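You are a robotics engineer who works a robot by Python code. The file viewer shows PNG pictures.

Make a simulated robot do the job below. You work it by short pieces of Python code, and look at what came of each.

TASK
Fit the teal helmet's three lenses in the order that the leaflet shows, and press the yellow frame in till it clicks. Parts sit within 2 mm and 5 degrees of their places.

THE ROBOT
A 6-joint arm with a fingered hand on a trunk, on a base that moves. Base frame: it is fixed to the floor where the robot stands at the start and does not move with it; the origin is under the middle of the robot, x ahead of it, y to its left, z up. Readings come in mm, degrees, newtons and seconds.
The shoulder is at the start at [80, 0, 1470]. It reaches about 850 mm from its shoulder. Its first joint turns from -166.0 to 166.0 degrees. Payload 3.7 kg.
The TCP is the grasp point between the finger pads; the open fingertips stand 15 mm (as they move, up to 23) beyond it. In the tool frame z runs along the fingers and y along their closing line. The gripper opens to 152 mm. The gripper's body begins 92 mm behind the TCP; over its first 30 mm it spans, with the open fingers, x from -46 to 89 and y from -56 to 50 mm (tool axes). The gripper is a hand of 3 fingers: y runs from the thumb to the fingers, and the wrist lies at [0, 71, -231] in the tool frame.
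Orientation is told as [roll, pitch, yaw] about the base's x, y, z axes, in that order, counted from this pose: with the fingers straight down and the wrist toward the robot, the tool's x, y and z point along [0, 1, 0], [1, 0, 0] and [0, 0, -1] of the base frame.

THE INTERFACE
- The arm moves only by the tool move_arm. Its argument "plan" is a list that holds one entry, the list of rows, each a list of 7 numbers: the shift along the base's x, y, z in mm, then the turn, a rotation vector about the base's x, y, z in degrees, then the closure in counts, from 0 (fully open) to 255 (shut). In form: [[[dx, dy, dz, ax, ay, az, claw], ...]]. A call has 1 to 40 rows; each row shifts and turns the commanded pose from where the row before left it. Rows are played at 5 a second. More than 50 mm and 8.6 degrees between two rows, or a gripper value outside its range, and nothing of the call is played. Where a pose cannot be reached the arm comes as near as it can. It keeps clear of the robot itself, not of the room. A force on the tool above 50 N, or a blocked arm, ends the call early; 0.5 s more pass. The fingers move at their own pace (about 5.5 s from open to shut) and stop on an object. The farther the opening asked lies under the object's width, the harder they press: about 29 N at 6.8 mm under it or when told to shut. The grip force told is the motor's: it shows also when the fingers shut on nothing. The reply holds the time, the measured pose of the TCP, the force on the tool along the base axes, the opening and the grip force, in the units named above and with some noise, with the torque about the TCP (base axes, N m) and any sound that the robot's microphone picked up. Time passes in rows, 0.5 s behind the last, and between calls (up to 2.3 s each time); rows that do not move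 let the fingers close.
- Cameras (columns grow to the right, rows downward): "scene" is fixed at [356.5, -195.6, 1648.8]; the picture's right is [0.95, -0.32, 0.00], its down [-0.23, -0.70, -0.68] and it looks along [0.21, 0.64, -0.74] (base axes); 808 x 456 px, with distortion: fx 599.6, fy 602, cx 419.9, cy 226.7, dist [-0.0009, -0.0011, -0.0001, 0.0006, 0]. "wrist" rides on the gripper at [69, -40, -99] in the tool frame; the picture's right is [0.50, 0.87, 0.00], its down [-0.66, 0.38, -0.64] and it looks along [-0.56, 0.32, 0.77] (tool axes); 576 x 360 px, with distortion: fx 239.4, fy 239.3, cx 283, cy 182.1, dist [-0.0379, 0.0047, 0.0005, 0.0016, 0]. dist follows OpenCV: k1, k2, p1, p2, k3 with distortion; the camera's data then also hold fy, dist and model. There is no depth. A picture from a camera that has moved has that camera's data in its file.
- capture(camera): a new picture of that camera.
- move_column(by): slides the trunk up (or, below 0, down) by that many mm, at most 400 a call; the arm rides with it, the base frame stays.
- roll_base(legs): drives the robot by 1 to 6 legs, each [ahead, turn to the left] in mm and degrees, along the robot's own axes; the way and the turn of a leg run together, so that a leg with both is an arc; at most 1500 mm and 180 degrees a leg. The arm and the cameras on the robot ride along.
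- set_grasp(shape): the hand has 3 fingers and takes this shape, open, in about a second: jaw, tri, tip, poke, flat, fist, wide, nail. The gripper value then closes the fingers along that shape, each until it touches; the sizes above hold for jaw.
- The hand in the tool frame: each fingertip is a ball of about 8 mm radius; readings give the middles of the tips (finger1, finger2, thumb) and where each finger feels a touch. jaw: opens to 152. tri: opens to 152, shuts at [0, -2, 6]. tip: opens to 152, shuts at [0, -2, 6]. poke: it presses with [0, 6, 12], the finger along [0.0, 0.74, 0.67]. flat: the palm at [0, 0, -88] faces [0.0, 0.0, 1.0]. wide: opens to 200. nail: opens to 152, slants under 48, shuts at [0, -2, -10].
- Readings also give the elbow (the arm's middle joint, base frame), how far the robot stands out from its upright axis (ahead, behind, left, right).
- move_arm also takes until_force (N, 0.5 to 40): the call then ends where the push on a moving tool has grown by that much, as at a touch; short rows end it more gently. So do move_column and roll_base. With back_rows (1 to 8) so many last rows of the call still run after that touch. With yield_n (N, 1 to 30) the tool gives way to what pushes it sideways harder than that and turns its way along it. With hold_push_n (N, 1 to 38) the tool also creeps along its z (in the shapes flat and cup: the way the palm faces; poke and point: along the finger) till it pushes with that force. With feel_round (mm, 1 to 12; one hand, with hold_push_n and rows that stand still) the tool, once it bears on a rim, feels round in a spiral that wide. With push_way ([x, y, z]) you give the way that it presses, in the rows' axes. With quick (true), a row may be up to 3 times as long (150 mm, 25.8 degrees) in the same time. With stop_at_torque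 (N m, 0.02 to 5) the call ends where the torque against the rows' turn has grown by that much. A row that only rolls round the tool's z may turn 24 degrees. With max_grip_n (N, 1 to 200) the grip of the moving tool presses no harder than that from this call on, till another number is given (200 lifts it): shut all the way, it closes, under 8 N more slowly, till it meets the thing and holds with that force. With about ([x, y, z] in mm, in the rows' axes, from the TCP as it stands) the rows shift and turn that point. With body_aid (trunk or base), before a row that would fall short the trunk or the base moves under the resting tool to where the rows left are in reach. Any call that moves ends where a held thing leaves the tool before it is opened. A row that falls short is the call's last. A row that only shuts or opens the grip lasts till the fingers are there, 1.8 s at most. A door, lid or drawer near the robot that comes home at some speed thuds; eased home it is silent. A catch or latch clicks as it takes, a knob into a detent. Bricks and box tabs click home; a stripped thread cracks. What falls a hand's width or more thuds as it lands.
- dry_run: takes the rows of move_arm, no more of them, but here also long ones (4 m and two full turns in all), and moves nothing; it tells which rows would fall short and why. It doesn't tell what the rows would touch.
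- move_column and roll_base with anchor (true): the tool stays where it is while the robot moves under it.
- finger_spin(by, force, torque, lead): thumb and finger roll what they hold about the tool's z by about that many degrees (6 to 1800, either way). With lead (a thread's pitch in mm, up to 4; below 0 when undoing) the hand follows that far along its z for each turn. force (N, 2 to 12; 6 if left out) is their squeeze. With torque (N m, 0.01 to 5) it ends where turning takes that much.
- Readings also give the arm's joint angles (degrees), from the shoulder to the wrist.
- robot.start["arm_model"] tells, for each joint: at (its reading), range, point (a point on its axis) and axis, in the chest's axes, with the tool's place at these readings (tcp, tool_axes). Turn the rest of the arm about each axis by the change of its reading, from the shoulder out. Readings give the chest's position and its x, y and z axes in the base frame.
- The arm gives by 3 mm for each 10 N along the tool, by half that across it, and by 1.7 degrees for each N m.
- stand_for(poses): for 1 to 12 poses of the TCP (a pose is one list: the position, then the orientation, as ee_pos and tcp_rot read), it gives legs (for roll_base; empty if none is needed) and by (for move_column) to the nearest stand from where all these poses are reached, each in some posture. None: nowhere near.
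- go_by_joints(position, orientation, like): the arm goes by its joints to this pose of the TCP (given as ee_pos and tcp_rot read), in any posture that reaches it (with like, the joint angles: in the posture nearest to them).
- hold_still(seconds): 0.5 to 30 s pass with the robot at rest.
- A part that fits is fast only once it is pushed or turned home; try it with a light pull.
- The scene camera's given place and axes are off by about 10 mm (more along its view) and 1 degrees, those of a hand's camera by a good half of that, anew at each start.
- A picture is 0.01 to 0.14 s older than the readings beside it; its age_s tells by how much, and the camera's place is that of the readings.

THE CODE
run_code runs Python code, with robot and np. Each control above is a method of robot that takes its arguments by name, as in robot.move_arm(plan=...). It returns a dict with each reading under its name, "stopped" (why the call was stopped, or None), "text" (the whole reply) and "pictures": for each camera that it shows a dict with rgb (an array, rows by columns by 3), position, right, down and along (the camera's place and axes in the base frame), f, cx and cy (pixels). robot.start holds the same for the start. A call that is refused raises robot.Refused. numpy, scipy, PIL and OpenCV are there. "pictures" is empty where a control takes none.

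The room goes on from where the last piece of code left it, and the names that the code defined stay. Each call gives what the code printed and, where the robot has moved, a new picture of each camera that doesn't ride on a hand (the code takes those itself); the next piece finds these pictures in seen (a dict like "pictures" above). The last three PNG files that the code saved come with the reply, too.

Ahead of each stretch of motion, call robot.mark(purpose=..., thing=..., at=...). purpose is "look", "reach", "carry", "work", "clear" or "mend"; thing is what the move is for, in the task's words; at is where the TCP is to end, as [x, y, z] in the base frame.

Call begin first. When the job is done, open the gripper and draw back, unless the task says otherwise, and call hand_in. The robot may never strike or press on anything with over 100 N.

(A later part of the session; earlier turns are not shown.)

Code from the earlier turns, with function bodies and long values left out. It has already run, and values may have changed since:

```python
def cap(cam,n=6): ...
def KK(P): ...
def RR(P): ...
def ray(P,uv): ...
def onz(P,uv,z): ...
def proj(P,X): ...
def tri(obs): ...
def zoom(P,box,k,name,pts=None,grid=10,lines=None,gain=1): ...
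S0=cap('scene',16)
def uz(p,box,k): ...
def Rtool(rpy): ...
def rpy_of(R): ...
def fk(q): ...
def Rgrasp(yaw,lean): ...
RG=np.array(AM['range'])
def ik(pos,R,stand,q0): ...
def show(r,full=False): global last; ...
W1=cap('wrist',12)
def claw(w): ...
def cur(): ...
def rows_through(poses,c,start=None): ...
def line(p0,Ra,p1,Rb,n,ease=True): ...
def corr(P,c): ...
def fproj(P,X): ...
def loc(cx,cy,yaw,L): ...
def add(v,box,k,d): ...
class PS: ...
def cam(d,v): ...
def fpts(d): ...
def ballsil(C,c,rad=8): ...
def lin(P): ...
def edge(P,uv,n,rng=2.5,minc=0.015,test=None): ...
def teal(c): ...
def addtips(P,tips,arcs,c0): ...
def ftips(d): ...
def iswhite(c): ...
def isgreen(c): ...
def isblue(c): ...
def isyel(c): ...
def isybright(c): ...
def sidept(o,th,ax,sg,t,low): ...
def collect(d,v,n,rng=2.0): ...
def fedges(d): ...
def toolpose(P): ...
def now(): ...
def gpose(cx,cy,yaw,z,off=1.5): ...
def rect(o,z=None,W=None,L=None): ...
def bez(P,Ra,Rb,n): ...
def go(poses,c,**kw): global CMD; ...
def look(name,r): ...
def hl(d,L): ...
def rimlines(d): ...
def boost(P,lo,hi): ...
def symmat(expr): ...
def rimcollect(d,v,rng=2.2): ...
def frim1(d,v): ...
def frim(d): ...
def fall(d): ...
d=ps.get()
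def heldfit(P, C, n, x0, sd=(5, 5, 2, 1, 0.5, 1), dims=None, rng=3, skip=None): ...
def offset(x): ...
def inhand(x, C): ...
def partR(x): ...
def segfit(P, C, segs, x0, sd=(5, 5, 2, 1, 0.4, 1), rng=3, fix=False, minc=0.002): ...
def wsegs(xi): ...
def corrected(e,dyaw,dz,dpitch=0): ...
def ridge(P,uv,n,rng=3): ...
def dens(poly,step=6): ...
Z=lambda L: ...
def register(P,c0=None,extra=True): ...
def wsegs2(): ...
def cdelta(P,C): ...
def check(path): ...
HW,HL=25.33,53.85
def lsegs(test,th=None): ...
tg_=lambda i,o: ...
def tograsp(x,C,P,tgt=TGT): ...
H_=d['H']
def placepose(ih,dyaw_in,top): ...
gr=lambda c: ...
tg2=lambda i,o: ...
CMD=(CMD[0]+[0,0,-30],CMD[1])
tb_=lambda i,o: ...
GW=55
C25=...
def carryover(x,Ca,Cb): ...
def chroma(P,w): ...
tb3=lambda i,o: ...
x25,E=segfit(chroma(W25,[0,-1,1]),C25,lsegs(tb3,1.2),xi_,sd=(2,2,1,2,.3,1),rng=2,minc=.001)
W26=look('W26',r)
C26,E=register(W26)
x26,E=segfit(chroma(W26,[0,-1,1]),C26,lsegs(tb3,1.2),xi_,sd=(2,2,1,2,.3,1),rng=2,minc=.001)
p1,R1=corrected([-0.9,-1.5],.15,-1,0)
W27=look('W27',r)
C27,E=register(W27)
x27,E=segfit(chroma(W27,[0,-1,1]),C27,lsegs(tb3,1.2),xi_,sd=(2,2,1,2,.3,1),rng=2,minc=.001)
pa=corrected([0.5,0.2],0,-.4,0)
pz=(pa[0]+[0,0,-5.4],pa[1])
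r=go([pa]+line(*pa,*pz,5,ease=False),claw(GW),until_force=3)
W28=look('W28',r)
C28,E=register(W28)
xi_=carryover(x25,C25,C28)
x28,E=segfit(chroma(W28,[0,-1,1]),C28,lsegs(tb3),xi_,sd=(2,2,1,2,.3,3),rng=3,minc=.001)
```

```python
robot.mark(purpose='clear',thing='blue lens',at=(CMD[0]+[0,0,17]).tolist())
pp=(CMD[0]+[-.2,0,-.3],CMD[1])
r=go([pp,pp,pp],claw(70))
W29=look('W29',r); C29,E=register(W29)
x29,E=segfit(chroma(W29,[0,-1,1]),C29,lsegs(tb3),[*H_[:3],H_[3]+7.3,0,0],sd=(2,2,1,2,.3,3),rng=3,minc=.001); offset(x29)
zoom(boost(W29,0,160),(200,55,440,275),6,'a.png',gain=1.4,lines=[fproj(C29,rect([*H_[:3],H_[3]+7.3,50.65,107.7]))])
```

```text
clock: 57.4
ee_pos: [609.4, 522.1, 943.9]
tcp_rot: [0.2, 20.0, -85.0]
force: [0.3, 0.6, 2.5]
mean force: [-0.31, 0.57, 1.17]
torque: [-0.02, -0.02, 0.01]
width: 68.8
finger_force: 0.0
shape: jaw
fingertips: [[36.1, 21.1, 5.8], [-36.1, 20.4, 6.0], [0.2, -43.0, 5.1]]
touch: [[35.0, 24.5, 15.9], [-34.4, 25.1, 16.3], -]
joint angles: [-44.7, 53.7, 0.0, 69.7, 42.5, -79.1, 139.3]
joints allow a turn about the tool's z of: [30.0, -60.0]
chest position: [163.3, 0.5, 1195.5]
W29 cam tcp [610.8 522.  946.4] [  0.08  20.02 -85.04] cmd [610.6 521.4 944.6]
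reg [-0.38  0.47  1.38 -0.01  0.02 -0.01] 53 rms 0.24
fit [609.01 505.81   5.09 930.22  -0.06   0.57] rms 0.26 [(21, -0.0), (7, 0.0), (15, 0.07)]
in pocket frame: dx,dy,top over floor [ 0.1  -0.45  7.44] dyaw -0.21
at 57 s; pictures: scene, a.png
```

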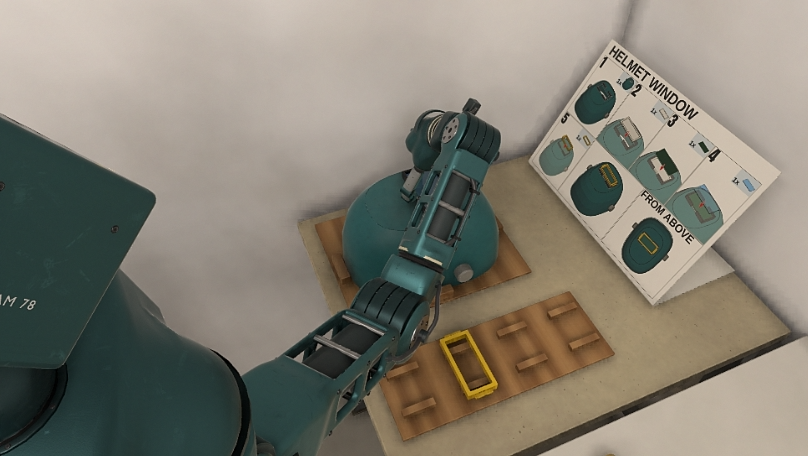

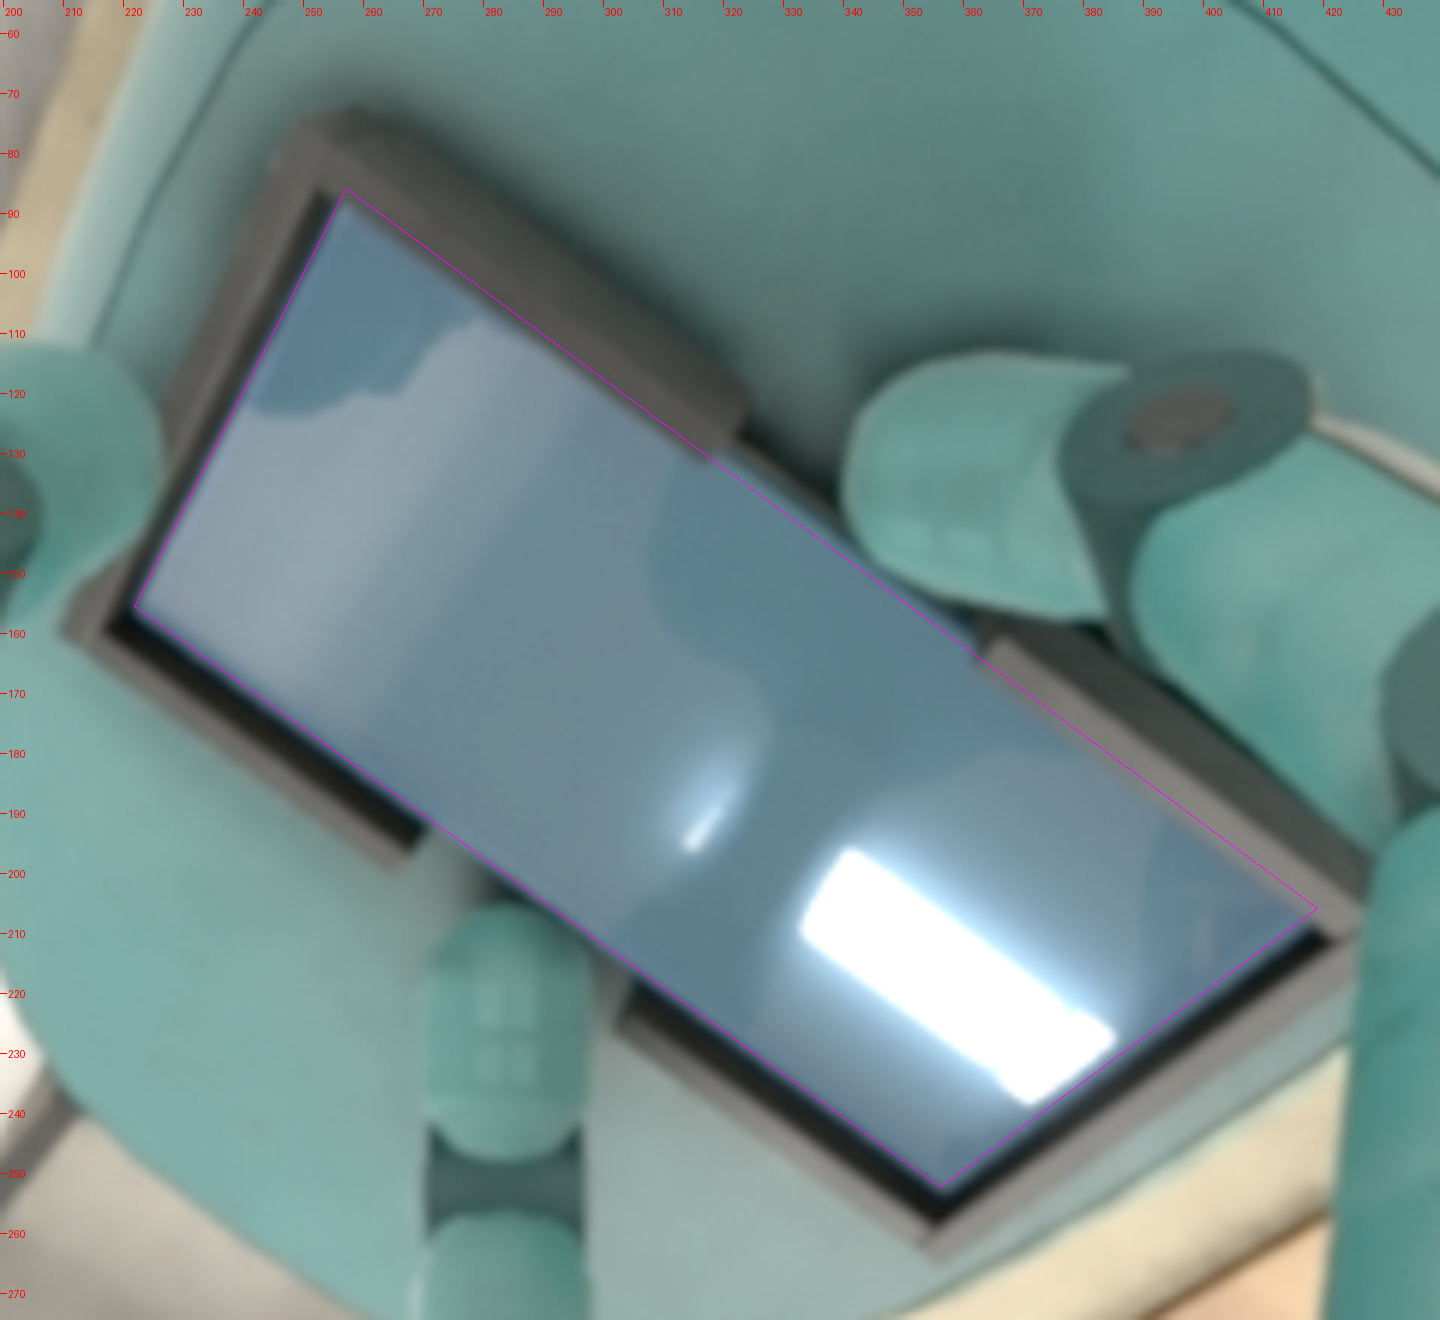

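```python
def check(path):
    q_=np.array(last['joint angles']); Q=[];El=[]
    for pp,Rr in path:
        q_,e,pts=ik(pp,Rr,(163.5,.5,.2,1195.5),q_); Q.append(q_); El.append(pts[3])
    print(np.min(Q,0).round(),np.max(Q,0).round(),'lowest elbow',min(El,key=lambda e:e[2]).round()); return np.all(np.min(Q,0)>=RG[:,0]) and np.all(np.max(Q,0)<=RG[:,1]), min(e[2] for e in El)
o=d['y']; py,Ry=gpose(o[0],o[1],o[2],806.5,off=0.8)
up=[(CMD[0]+[0,0.3,6],CMD[1]),(CMD[0]+[0,0.5,17],CMD[1])]
path=up+bez([up[-1][0],up[-1][0]+[0,0,55],[590,270,1005],py+[0,0,18]],CMD[1],Ry,14)
ok,ez=check(path+[(py,Ry)])
if ok and ez>860:
    robot.mark(purpose='reach',thing='yellow frame',at=py.tolist())
    r=go(path+[path[-1]],[claw(70)]*2+[claw(76)]*15)
    W30=look('W30',r); C30=corr(W30,d['cw'])
    zoom(W30,(200,50,440,270),6,'a.png',grid=20,gain=1.2,lines=[fproj(C30,rect(d['y']))])
```

```text
[ -45.   18.    0.   70.   42. -105.  127.] [-16.  56.   0. 114.  61. -79. 150.] lowest elbow [376.  40. 882.]
clock: 61.0
ee_pos: [581.7, 251.6, 835.2]
tcp_rot: [-0.1, 20.0, -84.3]
force: [0.1, 0.0, 0.7]
torque: [0.02, -0.01, -0.01]
width: 75.6
finger_force: 0.1
shape: jaw
fingertips: [[39.8, 22.9, 6.1], [-40.6, 23.1, 6.0], [0.0, -46.0, 5.4]]
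joint angles: [-16.6, 19.2, 0.0, 111.1, 60.2, -101.3, 130.4]
joints allow a turn about the tool's z of: [40.0, -20.0]
chest position: [163.6, 0.6, 1195.5]
W30 cam tcp [581.7 251.3 836.7] [  0.04  20.08 -84.24] cmd [582.9 250.2 836.6]
at 61 s; pictures: scene, a.png
```

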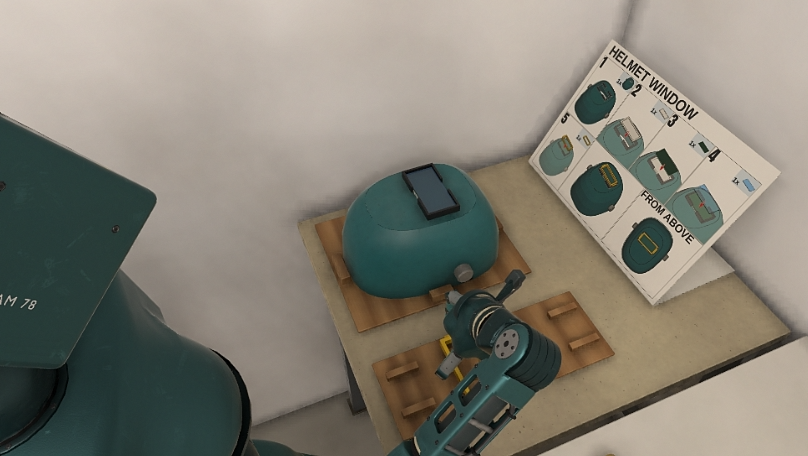

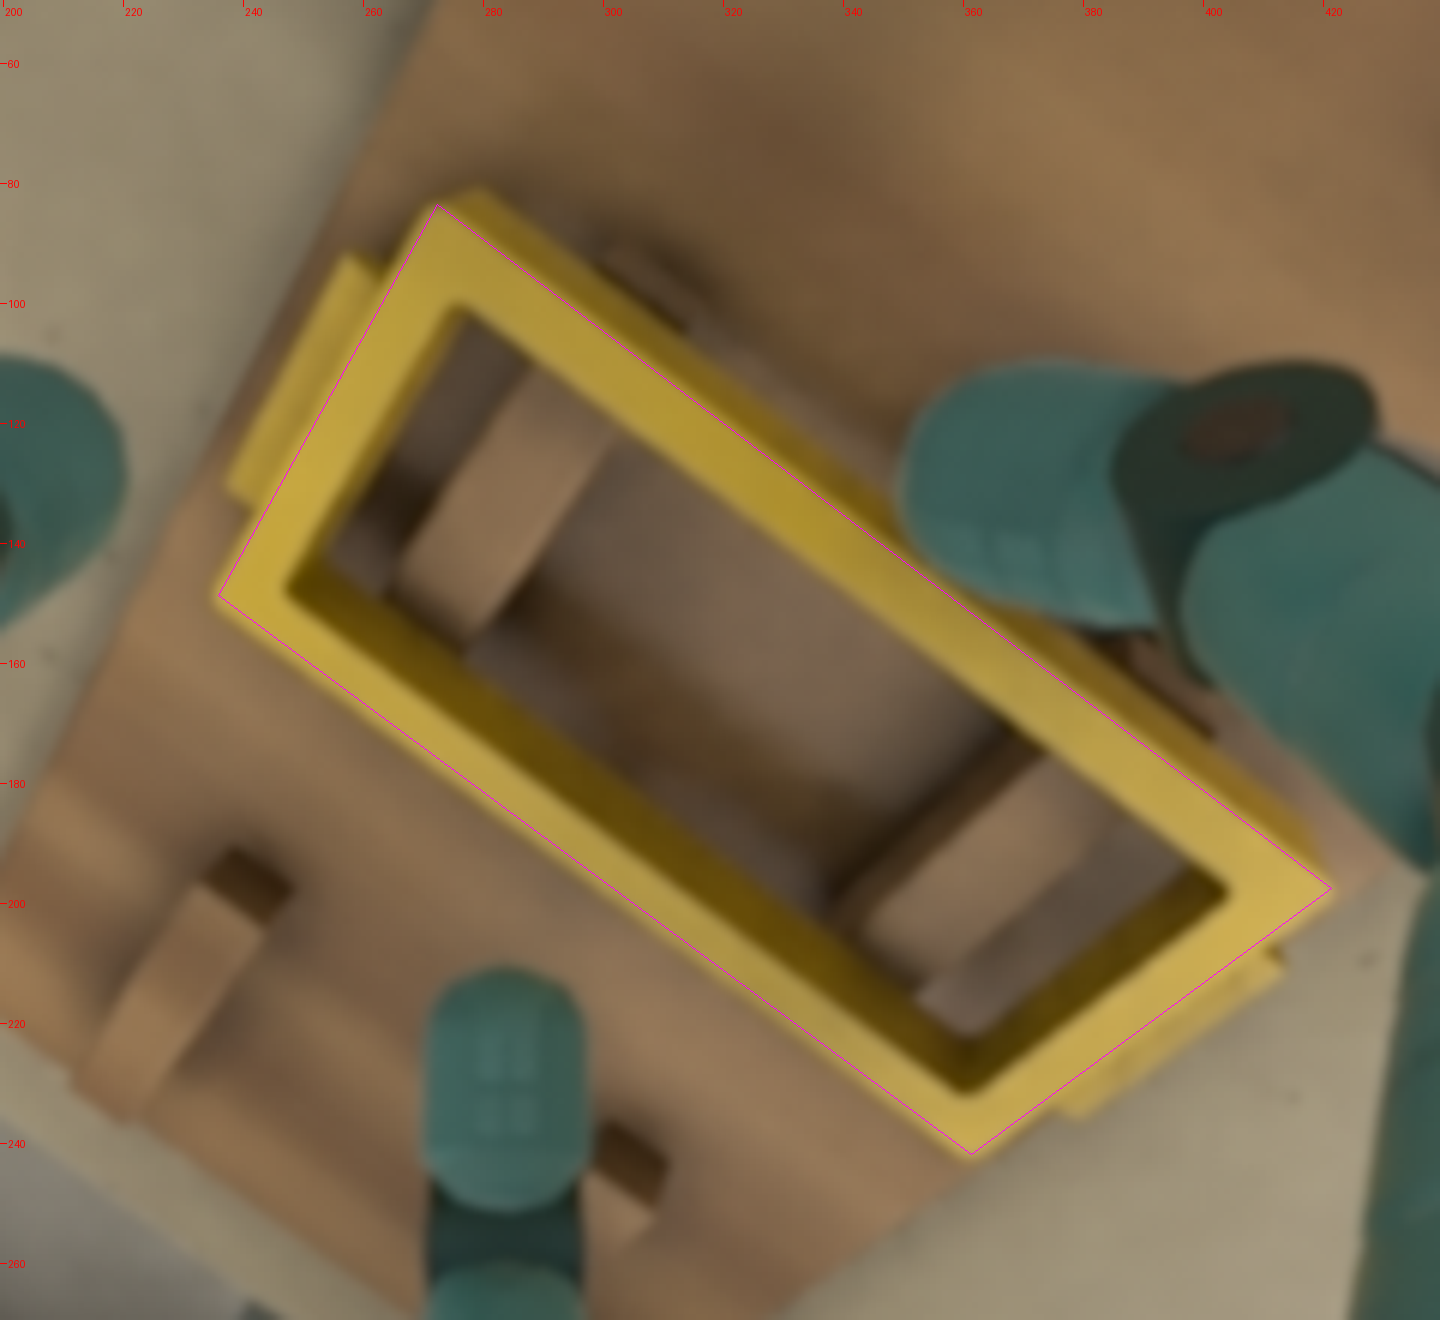

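```python
ty_=lambda i,o:i[2]<i[0]*.62 and i[0]>o[0]+10
def ysegs(a=HW,b=HL,w=6):
    return [((-a,-50,0),(-a,50,0),24,(-1,0),ty_),((a,-50,0),(a,50,0),24,(1,0),ty_),((-a+w,-44,0),(-a+w,44,0),24,(1,0),ty_),((a-w,-44,0),(a-w,44,0),24,(-1,0),ty_),
      ((-16,b-w,0),(16,b-w,0),12,(0,-1),ty_),((-16,w-b,0),(16,w-b,0),12,(0,1),ty_),((18,b,0),(23,b,0),4,(0,1),ty_),((19,-b,0),(23,-b,0),3,(0,-1),ty_),((-22,-b,0),(-15,-b,0),4,(0,-1),ty_)]
x30,E=segfit(W30,C30,ysegs(),[*d['y'][:4],0,0],sd=(5,5,2,2,.1,.2),rng=3); print(inhand(x30,C30))
for h in (10,11,12): segfit(W30,C30,[((-HW+6,-40,-h),(-HW+6,40,-h),20,(1,0),None),((-14,6-HL,-h),(14,6-HL,-h),10,(0,1),None),((HW,-50,-h),(HW,50,-h),20,(1,0),None)],x30,fix=True,rng=2)
zoom(S0,(430,320,510,405),12,'a.png',gain=1.2)
zoom(W1,(300,200,375,260),14,'b.png',gain=1.2)
```

```text
fit [584.48 233.84   5.35 811.66   0.12   0.29] rms 0.08 [(21, 0.03), (9, 0.04), (24, 0.13), (17, 0.14), (10, 0.01), (12, -0.0), (4, 0.17), (4, 0.19)]
[ 0.98725365 25.16644456 17.47933678]
fit [584.48 233.84   5.35 811.66   0.12   0.29] rms 0.46 [(20, -1.07), (10, -1.47), (7, -0.89)]
fit [584.48 233.84   5.35 811.66   0.12   0.29] rms 0.45 [(20, -0.33), (10, -0.78), (7, -0.4)]
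fit [584.48 233.84   5.35 811.66   0.12   0.29] rms 0.35 [(19, 0.32), (10, -0.13), (7, 0.07)]
at 61 s; pictures: a.png, b.png
```

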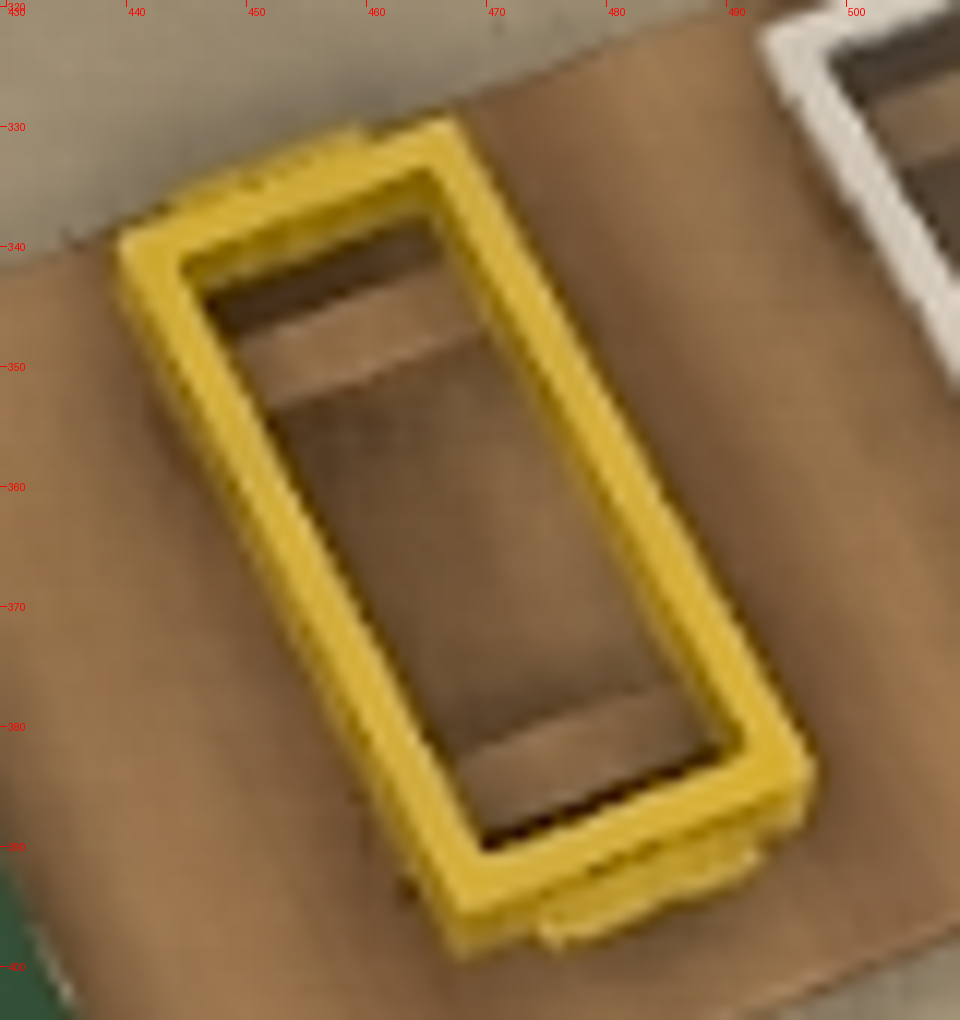

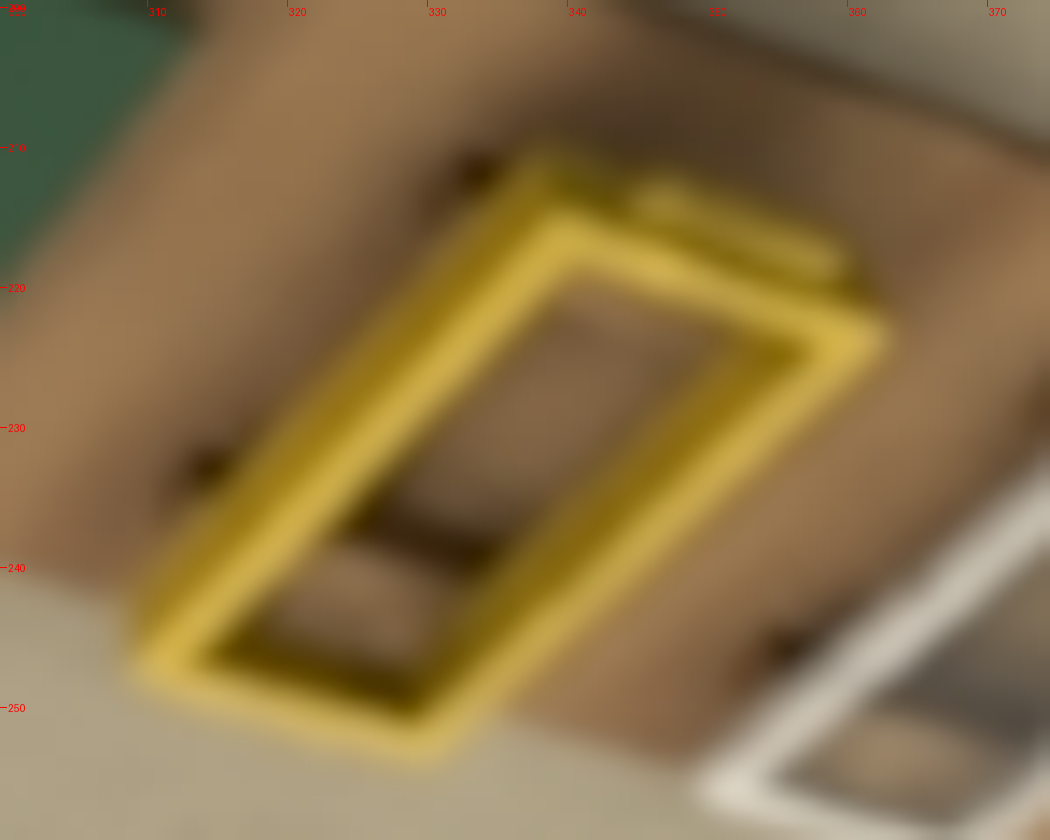

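```python
TY=np.array([-0.7,18.2,1.4])
p1,R1=tograsp(x30,C30,W30,TY); p1=p1+[-.8,.5,0]
r=go(line(*CMD,p1,R1,4),claw(72))
W31=look('W31',r); C31=corr(W31,d['cw'])
x31,E=segfit(W31,C31,ysegs(),x30,sd=(5,5,2,2,.1,.2),rng=4); ih=inhand(x31,C31); print(ih)
if np.linalg.norm(ih-TY)<3:
    GW=54
    p1=CMD[0]+CMD[1]@(ih-TY)*.8
    r=go([(p1,CMD[1])]*5,[claw(71)]+[claw(GW)]*4)
    W32=look('W32',r); C32=corr(W32,d['cw'])
    x32,E=segfit(W32,C32,ysegs(),x31,sd=(5,5,2,2,.3,.5),rng=4); print(inhand(x32,C32))
    zoom(W32,(200,55,440,275),5,'a.png',gain=1.3,pts=E[:,4:6])
```

```text
dyaw -0.41226204495208485
clock: 62.3
ee_pos: [582.8, 249.2, 819.5]
tcp_rot: [-0.1, 20.1, -84.9]
force: [0.9, 0.2, 0.1]
torque: [0.02, 0.0, -0.01]
width: 72.5
finger_force: 0.1
shape: jaw
fingertips: [[38.4, 22.3, 6.2], [-38.1, 21.6, 6.5], [-0.4, -44.1, 6.2]]
joint angles: [-16.2, 17.7, 0.0, 109.6, 59.6, -99.7, 127.7]
joints allow a turn about the tool's z of: [40.0, -30.0]
chest position: [163.4, 0.5, 1195.5]
W31 cam tcp [581.9 249.5 820. ] [ -0.07  20.05 -84.89] cmd [584.  249.9 819.1]
fit [583.78 234.61   5.26 811.22   0.23   0.38] rms 0.09 [(16, 0.03), (18, 0.02), (19, 0.14), (21, 0.09), (5, -0.02), (12, 0.02), (4, 0.1), (4, 0.23)]
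[ 0.51327812 17.14990135  3.12970409]
clock: 64.4
ee_pos: [582.8, 250.5, 818.4]
tcp_rot: [-0.1, 20.1, -84.9]
force: [0.5, -0.4, 1.5]
mean force: [0.13, -0.28, 0.62]
torque: [0.01, 0.02, -0.02]
width: 54.3
finger_force: 0.0
shape: jaw
fingertips: [[31.5, 18.6, 6.5], [-31.7, 19.6, 6.9], [0.2, -34.3, 5.5]]
touch: [[25.3, 19.1, 6.4], [-25.1, 19.8, 6.3], -]
joint angles: [-16.4, 17.7, 0.0, 109.2, 59.4, -99.4, 127.5]
joints allow a turn about the tool's z of: [40.0, -30.0]
chest position: [163.4, 0.4, 1195.5]
W32 cam tcp [582.4 251.  818.6] [ -0.05  19.99 -84.84] cmd [584.9 251.2 818.1]
fit [583.33 235.31   5.4  810.85   0.31   0.35] rms 0.08 [(15, 0.06), (18, 0.06), (18, 0.11), (24, 0.08), (3, -0.02), (12, 0.05), (4, 0.02), (4, 0.22)]
[-0.45687366 17.41360924  1.94080845]
at 64 s; pictures: scene, a.png
```

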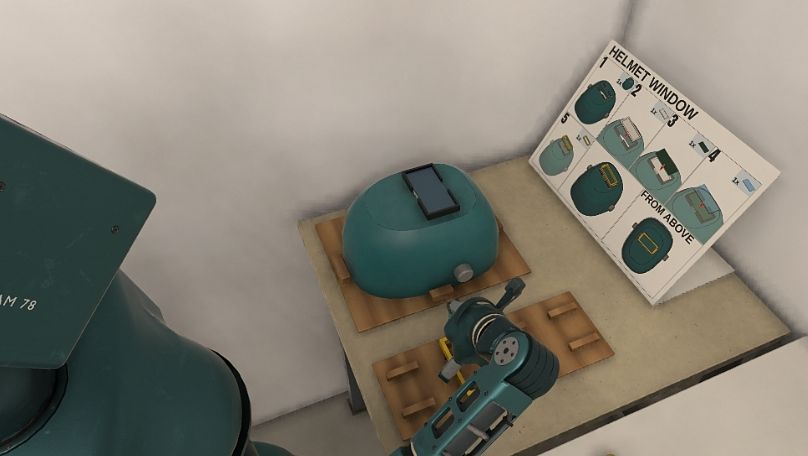

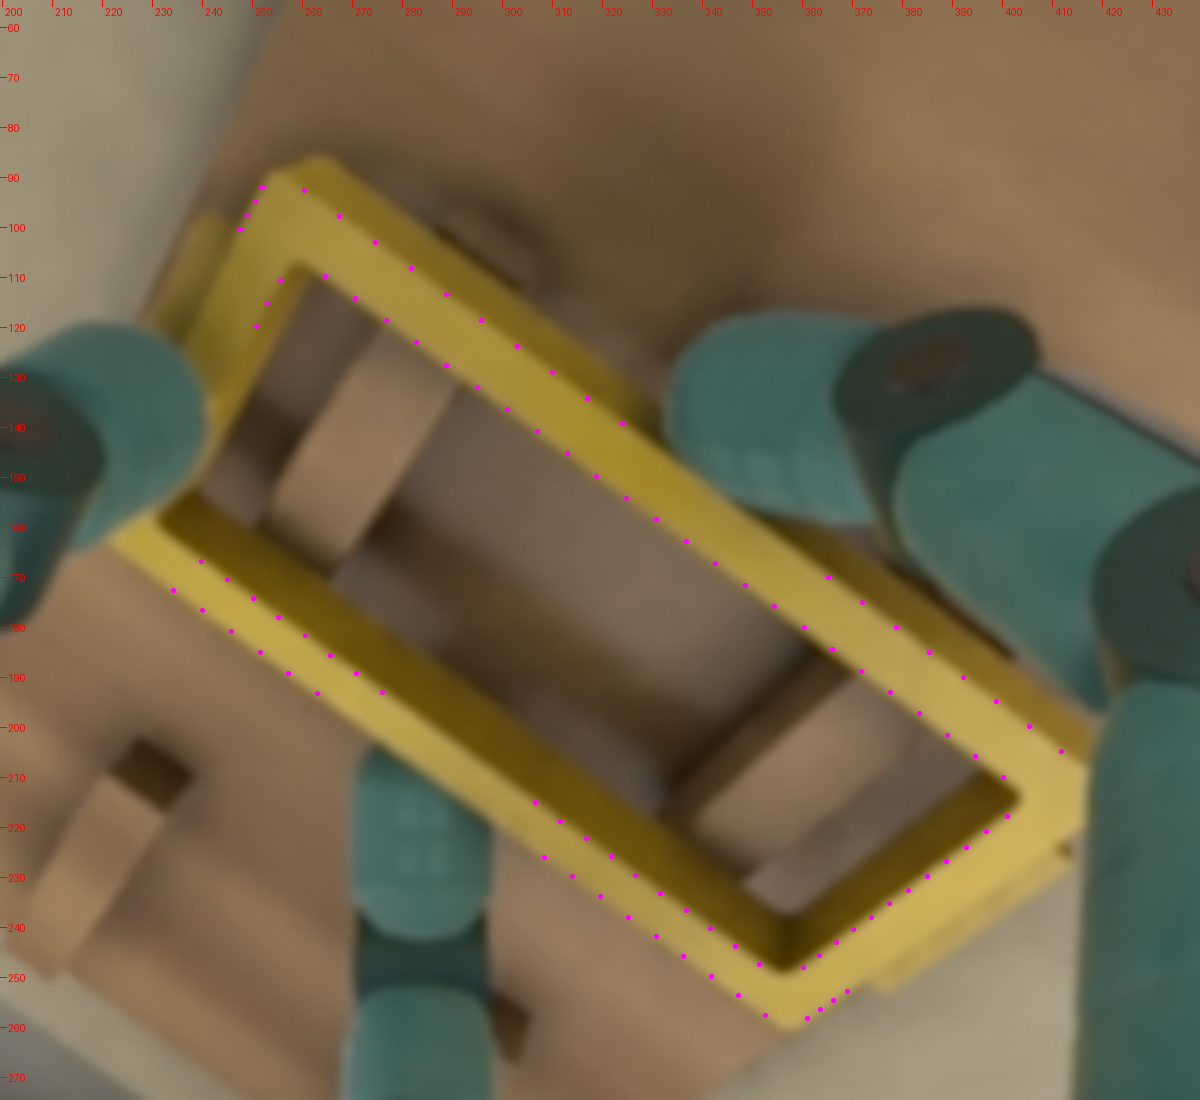

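```python
robot.mark(purpose='carry',thing='yellow frame',at=[610,522,950])
r=go([(CMD[0]+[0,0,z],CMD[1]) for z in (3,9,17,25)],claw(GW))
W33=look('W33',r); C33=corr(W33,d['cw'])
x33,E=segfit(W33,C33,ysegs(),carryover(x32,C32,C33),sd=(5,5,2,2,.5,3),rng=3); ih=inhand(x33,C33); print(ih)
if np.linalg.norm(ih-[-.7,17.3,2])<1.5 and abs(x33[5])<3:
    ph,Rh=placepose(ih,.45,34); ph=ph+[2.1,.7,-.8]
    r=go(bez([CMD[0],CMD[0]+[0,0,165],ph+[0,-50,55],ph+[0,0,5]],CMD[1],Rh,15)+[(ph+[0,0,2],Rh),(ph,Rh),(ph,Rh)],claw(GW))
    W34=look('W34',r); C34,E=register(W34)
    x34,E=segfit(W34,C34,ysegs(),carryover(x33,C33,C34),sd=(5,5,2,2,.5,3),rng=3); print(inhand(x34,C34)); e34=offset(x34)
    zoom(boost(W34,0,200),(200,55,440,275),6,'a.png',gain=1.4,pts=E[:,4:6])
```

```text
clock: 65.5
ee_pos: [584.8, 250.9, 843.2]
tcp_rot: [-0.1, 20.1, -84.9]
force: [0.0, 0.0, -0.9]
torque: [0.02, 0.0, 0.01]
width: 55.6
finger_force: 0.0
shape: jaw
fingertips: [[32.1, 17.6, 5.8], [-32.4, 17.8, 5.9], [0.2, -34.3, 5.5]]
touch: [[26.5, 18.0, 6.6], [-24.7, 17.7, 5.4], -]
joint angles: [-16.4, 20.0, 0.0, 111.8, 60.2, -101.7, 131.8]
joints allow a turn about the tool's z of: [40.0, -20.0]
chest position: [163.6, 0.6, 1195.5]
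W33 cam tcp [584.5 251.8 842.8] [ -0.    20.18 -84.89] cmd [584.9 251.2 843.1]
fit [585.45 236.15   5.25 835.46   0.27   1.04] rms 0.07 [(15, 0.05), (18, 0.08), (18, 0.08), (24, 0.09), (2, -0.01), (12, 0.04), (4, 0.01), (4, 0.18)]
[-0.47548827 17.24762796  1.43904183]
clock: 69.4
ee_pos: [609.5, 524.4, 962.3]
tcp_rot: [-0.1, 20.1, -84.9]
force: [0.8, -1.2, -0.1]
torque: [-0.02, 0.0, 0.01]
width: 55.1
finger_force: 0.1
shape: jaw
fingertips: [[31.1, 18.3, 5.8], [-31.4, 17.4, 6.1], [0.2, -34.3, 5.5]]
touch: [[25.1, 18.6, 5.5], [-25.3, 18.1, 6.0], -]
joint angles: [-44.7, 55.6, 0.0, 69.9, 42.5, -80.6, 140.7]
joints allow a turn about the tool's z of: [30.0, -60.0]
chest position: [163.6, 0.7, 1195.5]
W34 cam tcp [610.  523.6 962.6] [ -0.03  20.11 -84.88] cmd [610.1 522.7 963.2]
reg [-0.82  0.57 -0.25  0.1  -0.05 -0.  ] 56 rms 0.1
fit [609.34 506.93   5.41 955.98   0.45   1.41] rms 0.07 [(15, 0.11), (18, 0.06), (18, 0.14), (24, 0.08), (3, 0.03), (12, 0.02), (4, 0.04), (4, 0.09)]
[-0.55332688 17.05649989  1.13868946]
in pocket frame: dx,dy,top over floor [ 0.53  0.64 33.2 ] dyaw 0.11
at 69 s; pictures: scene, a.png
```

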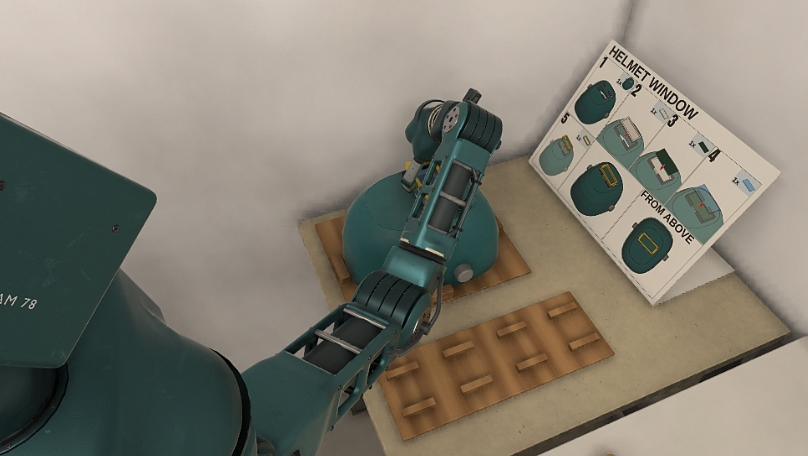

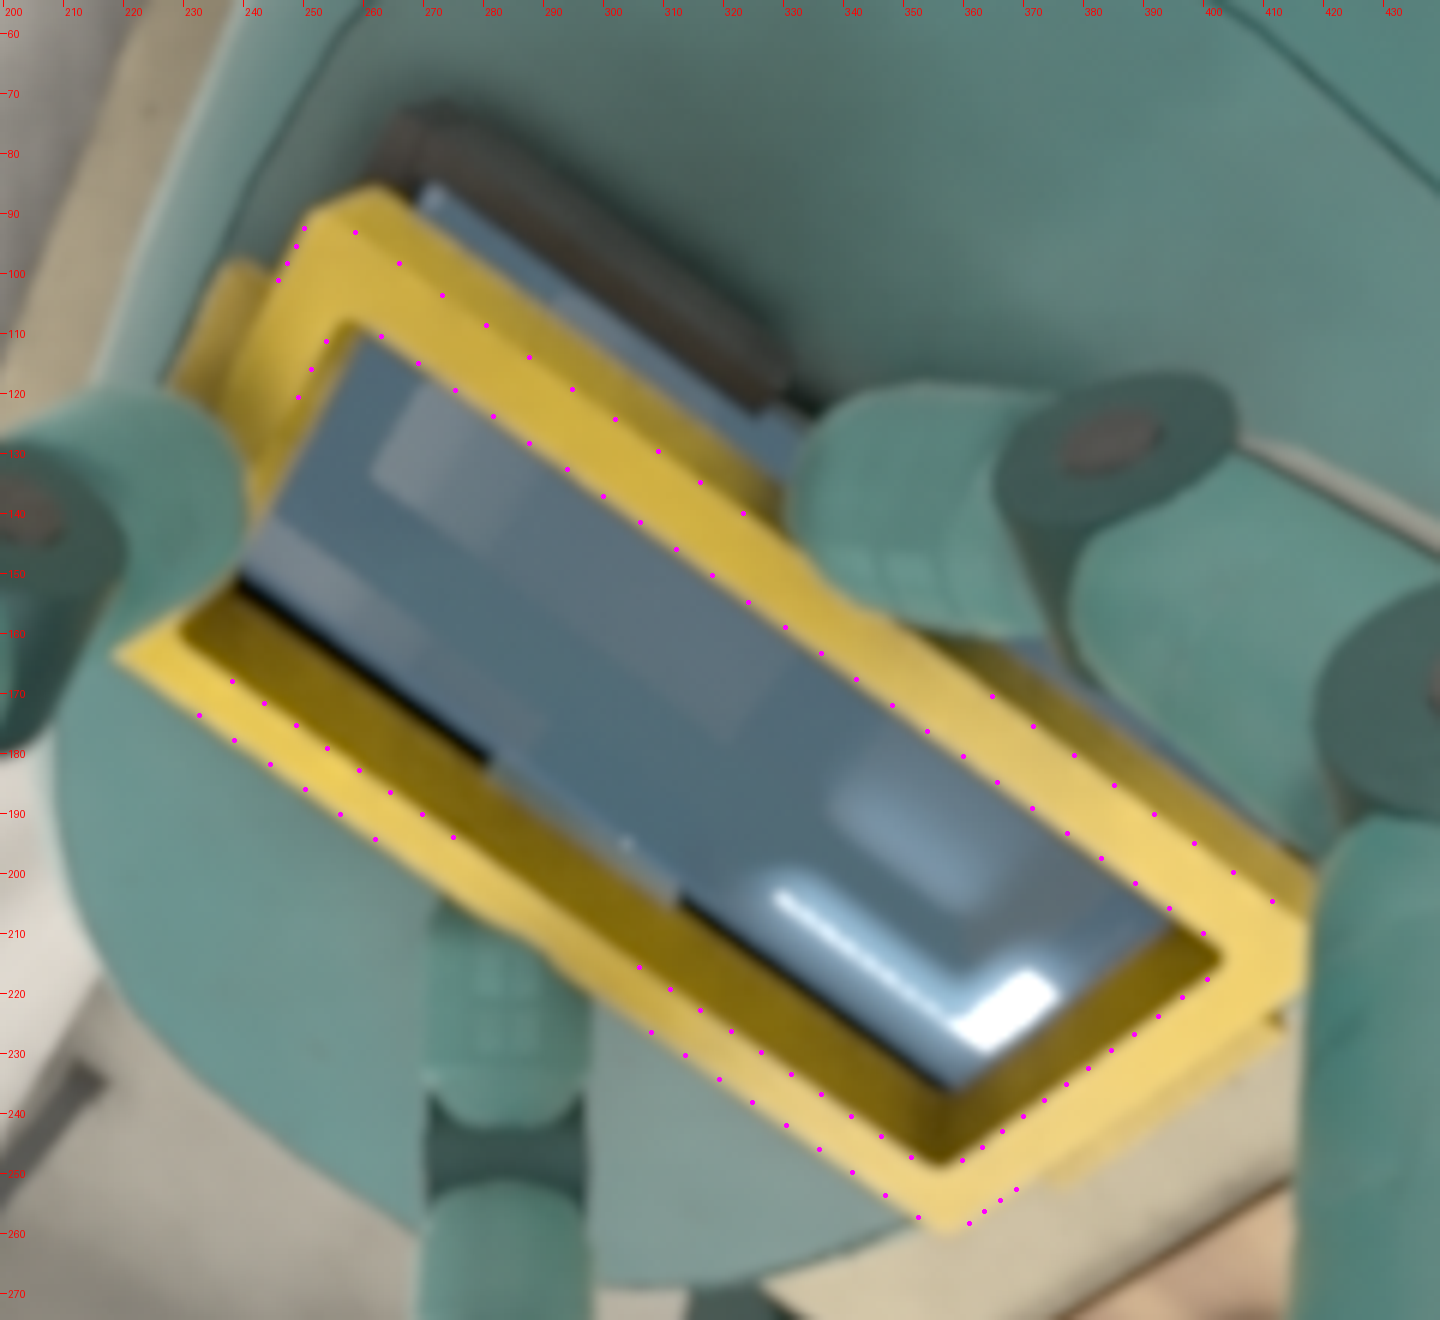

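```python
p1,R1=corrected([0.3,0.7],0,-5,0)
r=go(line(*CMD,p1,R1,4,ease=False),claw(GW))
W35=look('W35',r); C35,E=register(W35)
x35,E=segfit(W35,C35,ysegs(),carryover(x34,C34,C35),sd=(5,5,2,2,.5,3),rng=3); print(inhand(x35,C35)); e35=offset(x35)
eb=e35[:2]+[0,.2]
if abs(eb[0])<.7 and abs(eb[1])<.6 and abs(x35[2]-H_[2])<.4:
    pa=corrected(eb,0,-.8,0); pz=(pa[0]+[0,0,-8.5],pa[1])
    r=go([pa]+line(*pa,*pz,7,ease=False),claw(GW),until_force=4)
    W36=look('W36',r); C36,E=register(W36)
    x36,E=segfit(W36,C36,ysegs(),carryover(x35,C35,C36),sd=(5,5,2,2,1,3),rng=3); print(inhand(x36,C36)); e36=offset(x36)
    zoom(boost(W36,0,200),(200,55,440,275),6,'a.png',gain=1.4)
```

```text
clock: 70.4
ee_pos: [607.5, 523.7, 956.9]
tcp_rot: [-0.1, 20.1, -84.9]
force: [0.1, -0.7, -0.2]
torque: [0.02, -0.02, 0.02]
width: 55.1
finger_force: 0.0
shape: jaw
fingertips: [[31.1, 18.3, 5.8], [-31.4, 17.4, 6.1], [0.2, -34.3, 5.5]]
touch: [[26.3, 17.0, 6.4], [-24.8, 17.9, 5.2], -]
joint angles: [-44.8, 54.8, 0.0, 70.5, 42.5, -80.6, 140.7]
joints allow a turn about the tool's z of: [30.0, -60.0]
chest position: [163.6, 0.7, 1195.4]
W35 cam tcp [607.9 522.7 959.4] [ -0.05  20.11 -84.83] cmd [609.9 521.9 958.2]
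reg [ 0.08  0.18  0.32  0.06 -0.03 -0.05] 56 rms 0.16
fit [607.69 505.67   5.3  951.88   0.44   1.58] rms 0.11 [(15, 0.08), (18, 0.08), (18, 0.13), (24, 0.1), (4, -0.02), (12, 0.08), (4, 0.02), (4, 0.43)]
[-0.52923344 17.04934811  1.1067505 ]
in pocket frame: dx,dy,top over floor [-1.23 -0.47 29.1 ] dyaw -0.0
at 70 s; pictures: scene
```

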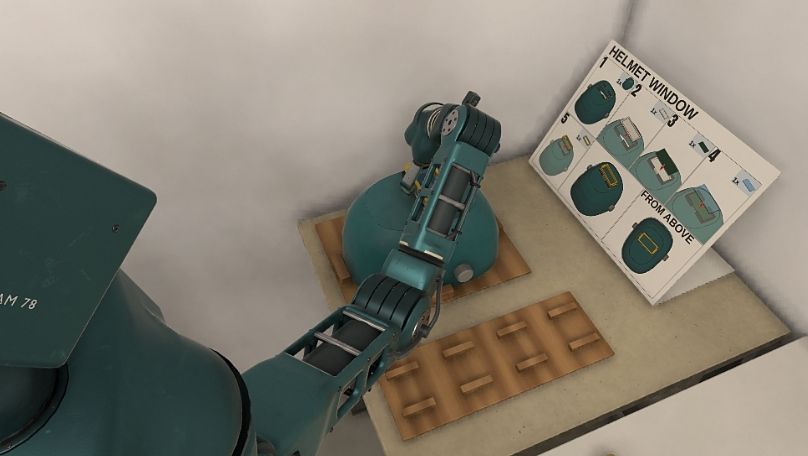

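```python
p1,R1=corrected([-0.75,-0.1],0,-1.3,0)
r=go(line(*CMD,p1,R1,2,ease=False),claw(GW))
W35b=look('W35b',r); C35b,E=register(W35b)
x35b,E=segfit(W35b,C35b,ysegs(),carryover(x35,C35,C35b),sd=(5,5,2,2,.5,3),rng=3); e35=offset(x35b)
eb=e35[:2]+[0,.2]
if abs(eb[0])<.75 and abs(eb[1])<.6 and abs(x35b[2]-H_[2])<.4:
    pa=corrected(eb*.7,0,-.8,0); pz=(pa[0]+[0,0,-8.2],pa[1])
    r=go([pa]+line(*pa,*pz,7,ease=False),claw(GW),until_force=4)
    W36=look('W36',r); C36,E=register(W36)
    x36,E=segfit(W36,C36,ysegs(),carryover(x35,C35,C36),sd=(5,5,2,2,1,3),rng=3); print(inhand(x36,C36)); e36=offset(x36)
    zoom(boost(W36,0,200),(200,55,440,275),6,'a.png',gain=1.4)
```

```text
clock: 71.0
ee_pos: [608.6, 523.1, 957.9]
tcp_rot: [-0.1, 20.1, -84.9]
force: [-0.2, -0.2, -0.7]
torque: [0.0, 0.0, 0.0]
width: 55.0
finger_force: 0.0
shape: jaw
fingertips: [[31.1, 18.3, 5.8], [-31.4, 17.4, 6.1], [0.2, -34.3, 5.5]]
touch: [[25.7, 18.2, 5.5], [-24.9, 18.5, 5.3], -]
joint angles: [-44.7, 55.1, 0.0, 69.9, 42.6, -80.3, 140.4]
joints allow a turn about the tool's z of: [30.0, -60.0]
chest position: [163.6, 0.7, 1195.5]
W35b cam tcp [609.5 523.3 958.5] [ -0.11  20.12 -84.92] cmd [610.6 522.1 956.9]
reg [-0.47  0.47 -0.22  0.04 -0.09 -0.01] 56 rms 0.16
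fit [609.28 506.47   5.28 951.64   0.43   1.62] rms 0.1 [(15, 0.08), (18, 0.07), (18, 0.13), (24, 0.1), (4, -0.02), (12, 0.08), (4, 0.02), (4, 0.42)]
in pocket frame: dx,dy,top over floor [ 0.43  0.18 28.86] dyaw -0.02
clock: 73.3
ee_pos: [608.9, 522.8, 949.3]
tcp_rot: [-0.4, 19.7, -84.9]
force: [-0.3, 0.6, 0.8]
torque: [-0.02, 0.0, 0.0]
width: 54.0
finger_force: 0.1
shape: jaw
fingertips: [[31.1, 18.3, 5.8], [-30.6, 18.2, 7.8], [0.2, -34.3, 5.5]]
touch: [[25.3, 18.1, 6.4], [-24.7, 18.2, 6.7], -]
joint angles: [-44.7, 54.5, 0.0, 69.5, 42.4, -80.0, 139.9]
joints allow a turn about the tool's z of: [30.0, -60.0]
chest position: [163.5, 0.8, 1195.4]
heard: snap
stopped in row 8: the force on the tool changed by as much as was asked; the commanded pose now lies on the row's line, as far along as the tool got
STOPPED stopped in row 8: the force on the tool changed by as much as was asked; the commanded pose now lies on the row's line, as far along as the tool got
W36 cam tcp [609.6 522.5 950.7] [ -0.25  19.7  -84.97] cmd [609.6 522.5 950.7]
reg [-0.95  0.55 -0.    0.05 -0.08  0.01] 55 rms 0.27
fit [608.83 506.37   5.21 943.5    0.52   0.33] rms 0.14 [(15, 0.09), (18, 0.08), (18, 0.13), (24, 0.09), (4, -0.22), (12, 0.03), (4, -0.03), (4, 0.15)]
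[-0.49418862 16.78249977  1.67631671]
in pocket frame: dx,dy,top over floor [-0.03  0.12 20.72] dyaw -0.09
at 73 s; pictures: scene, a.png
```

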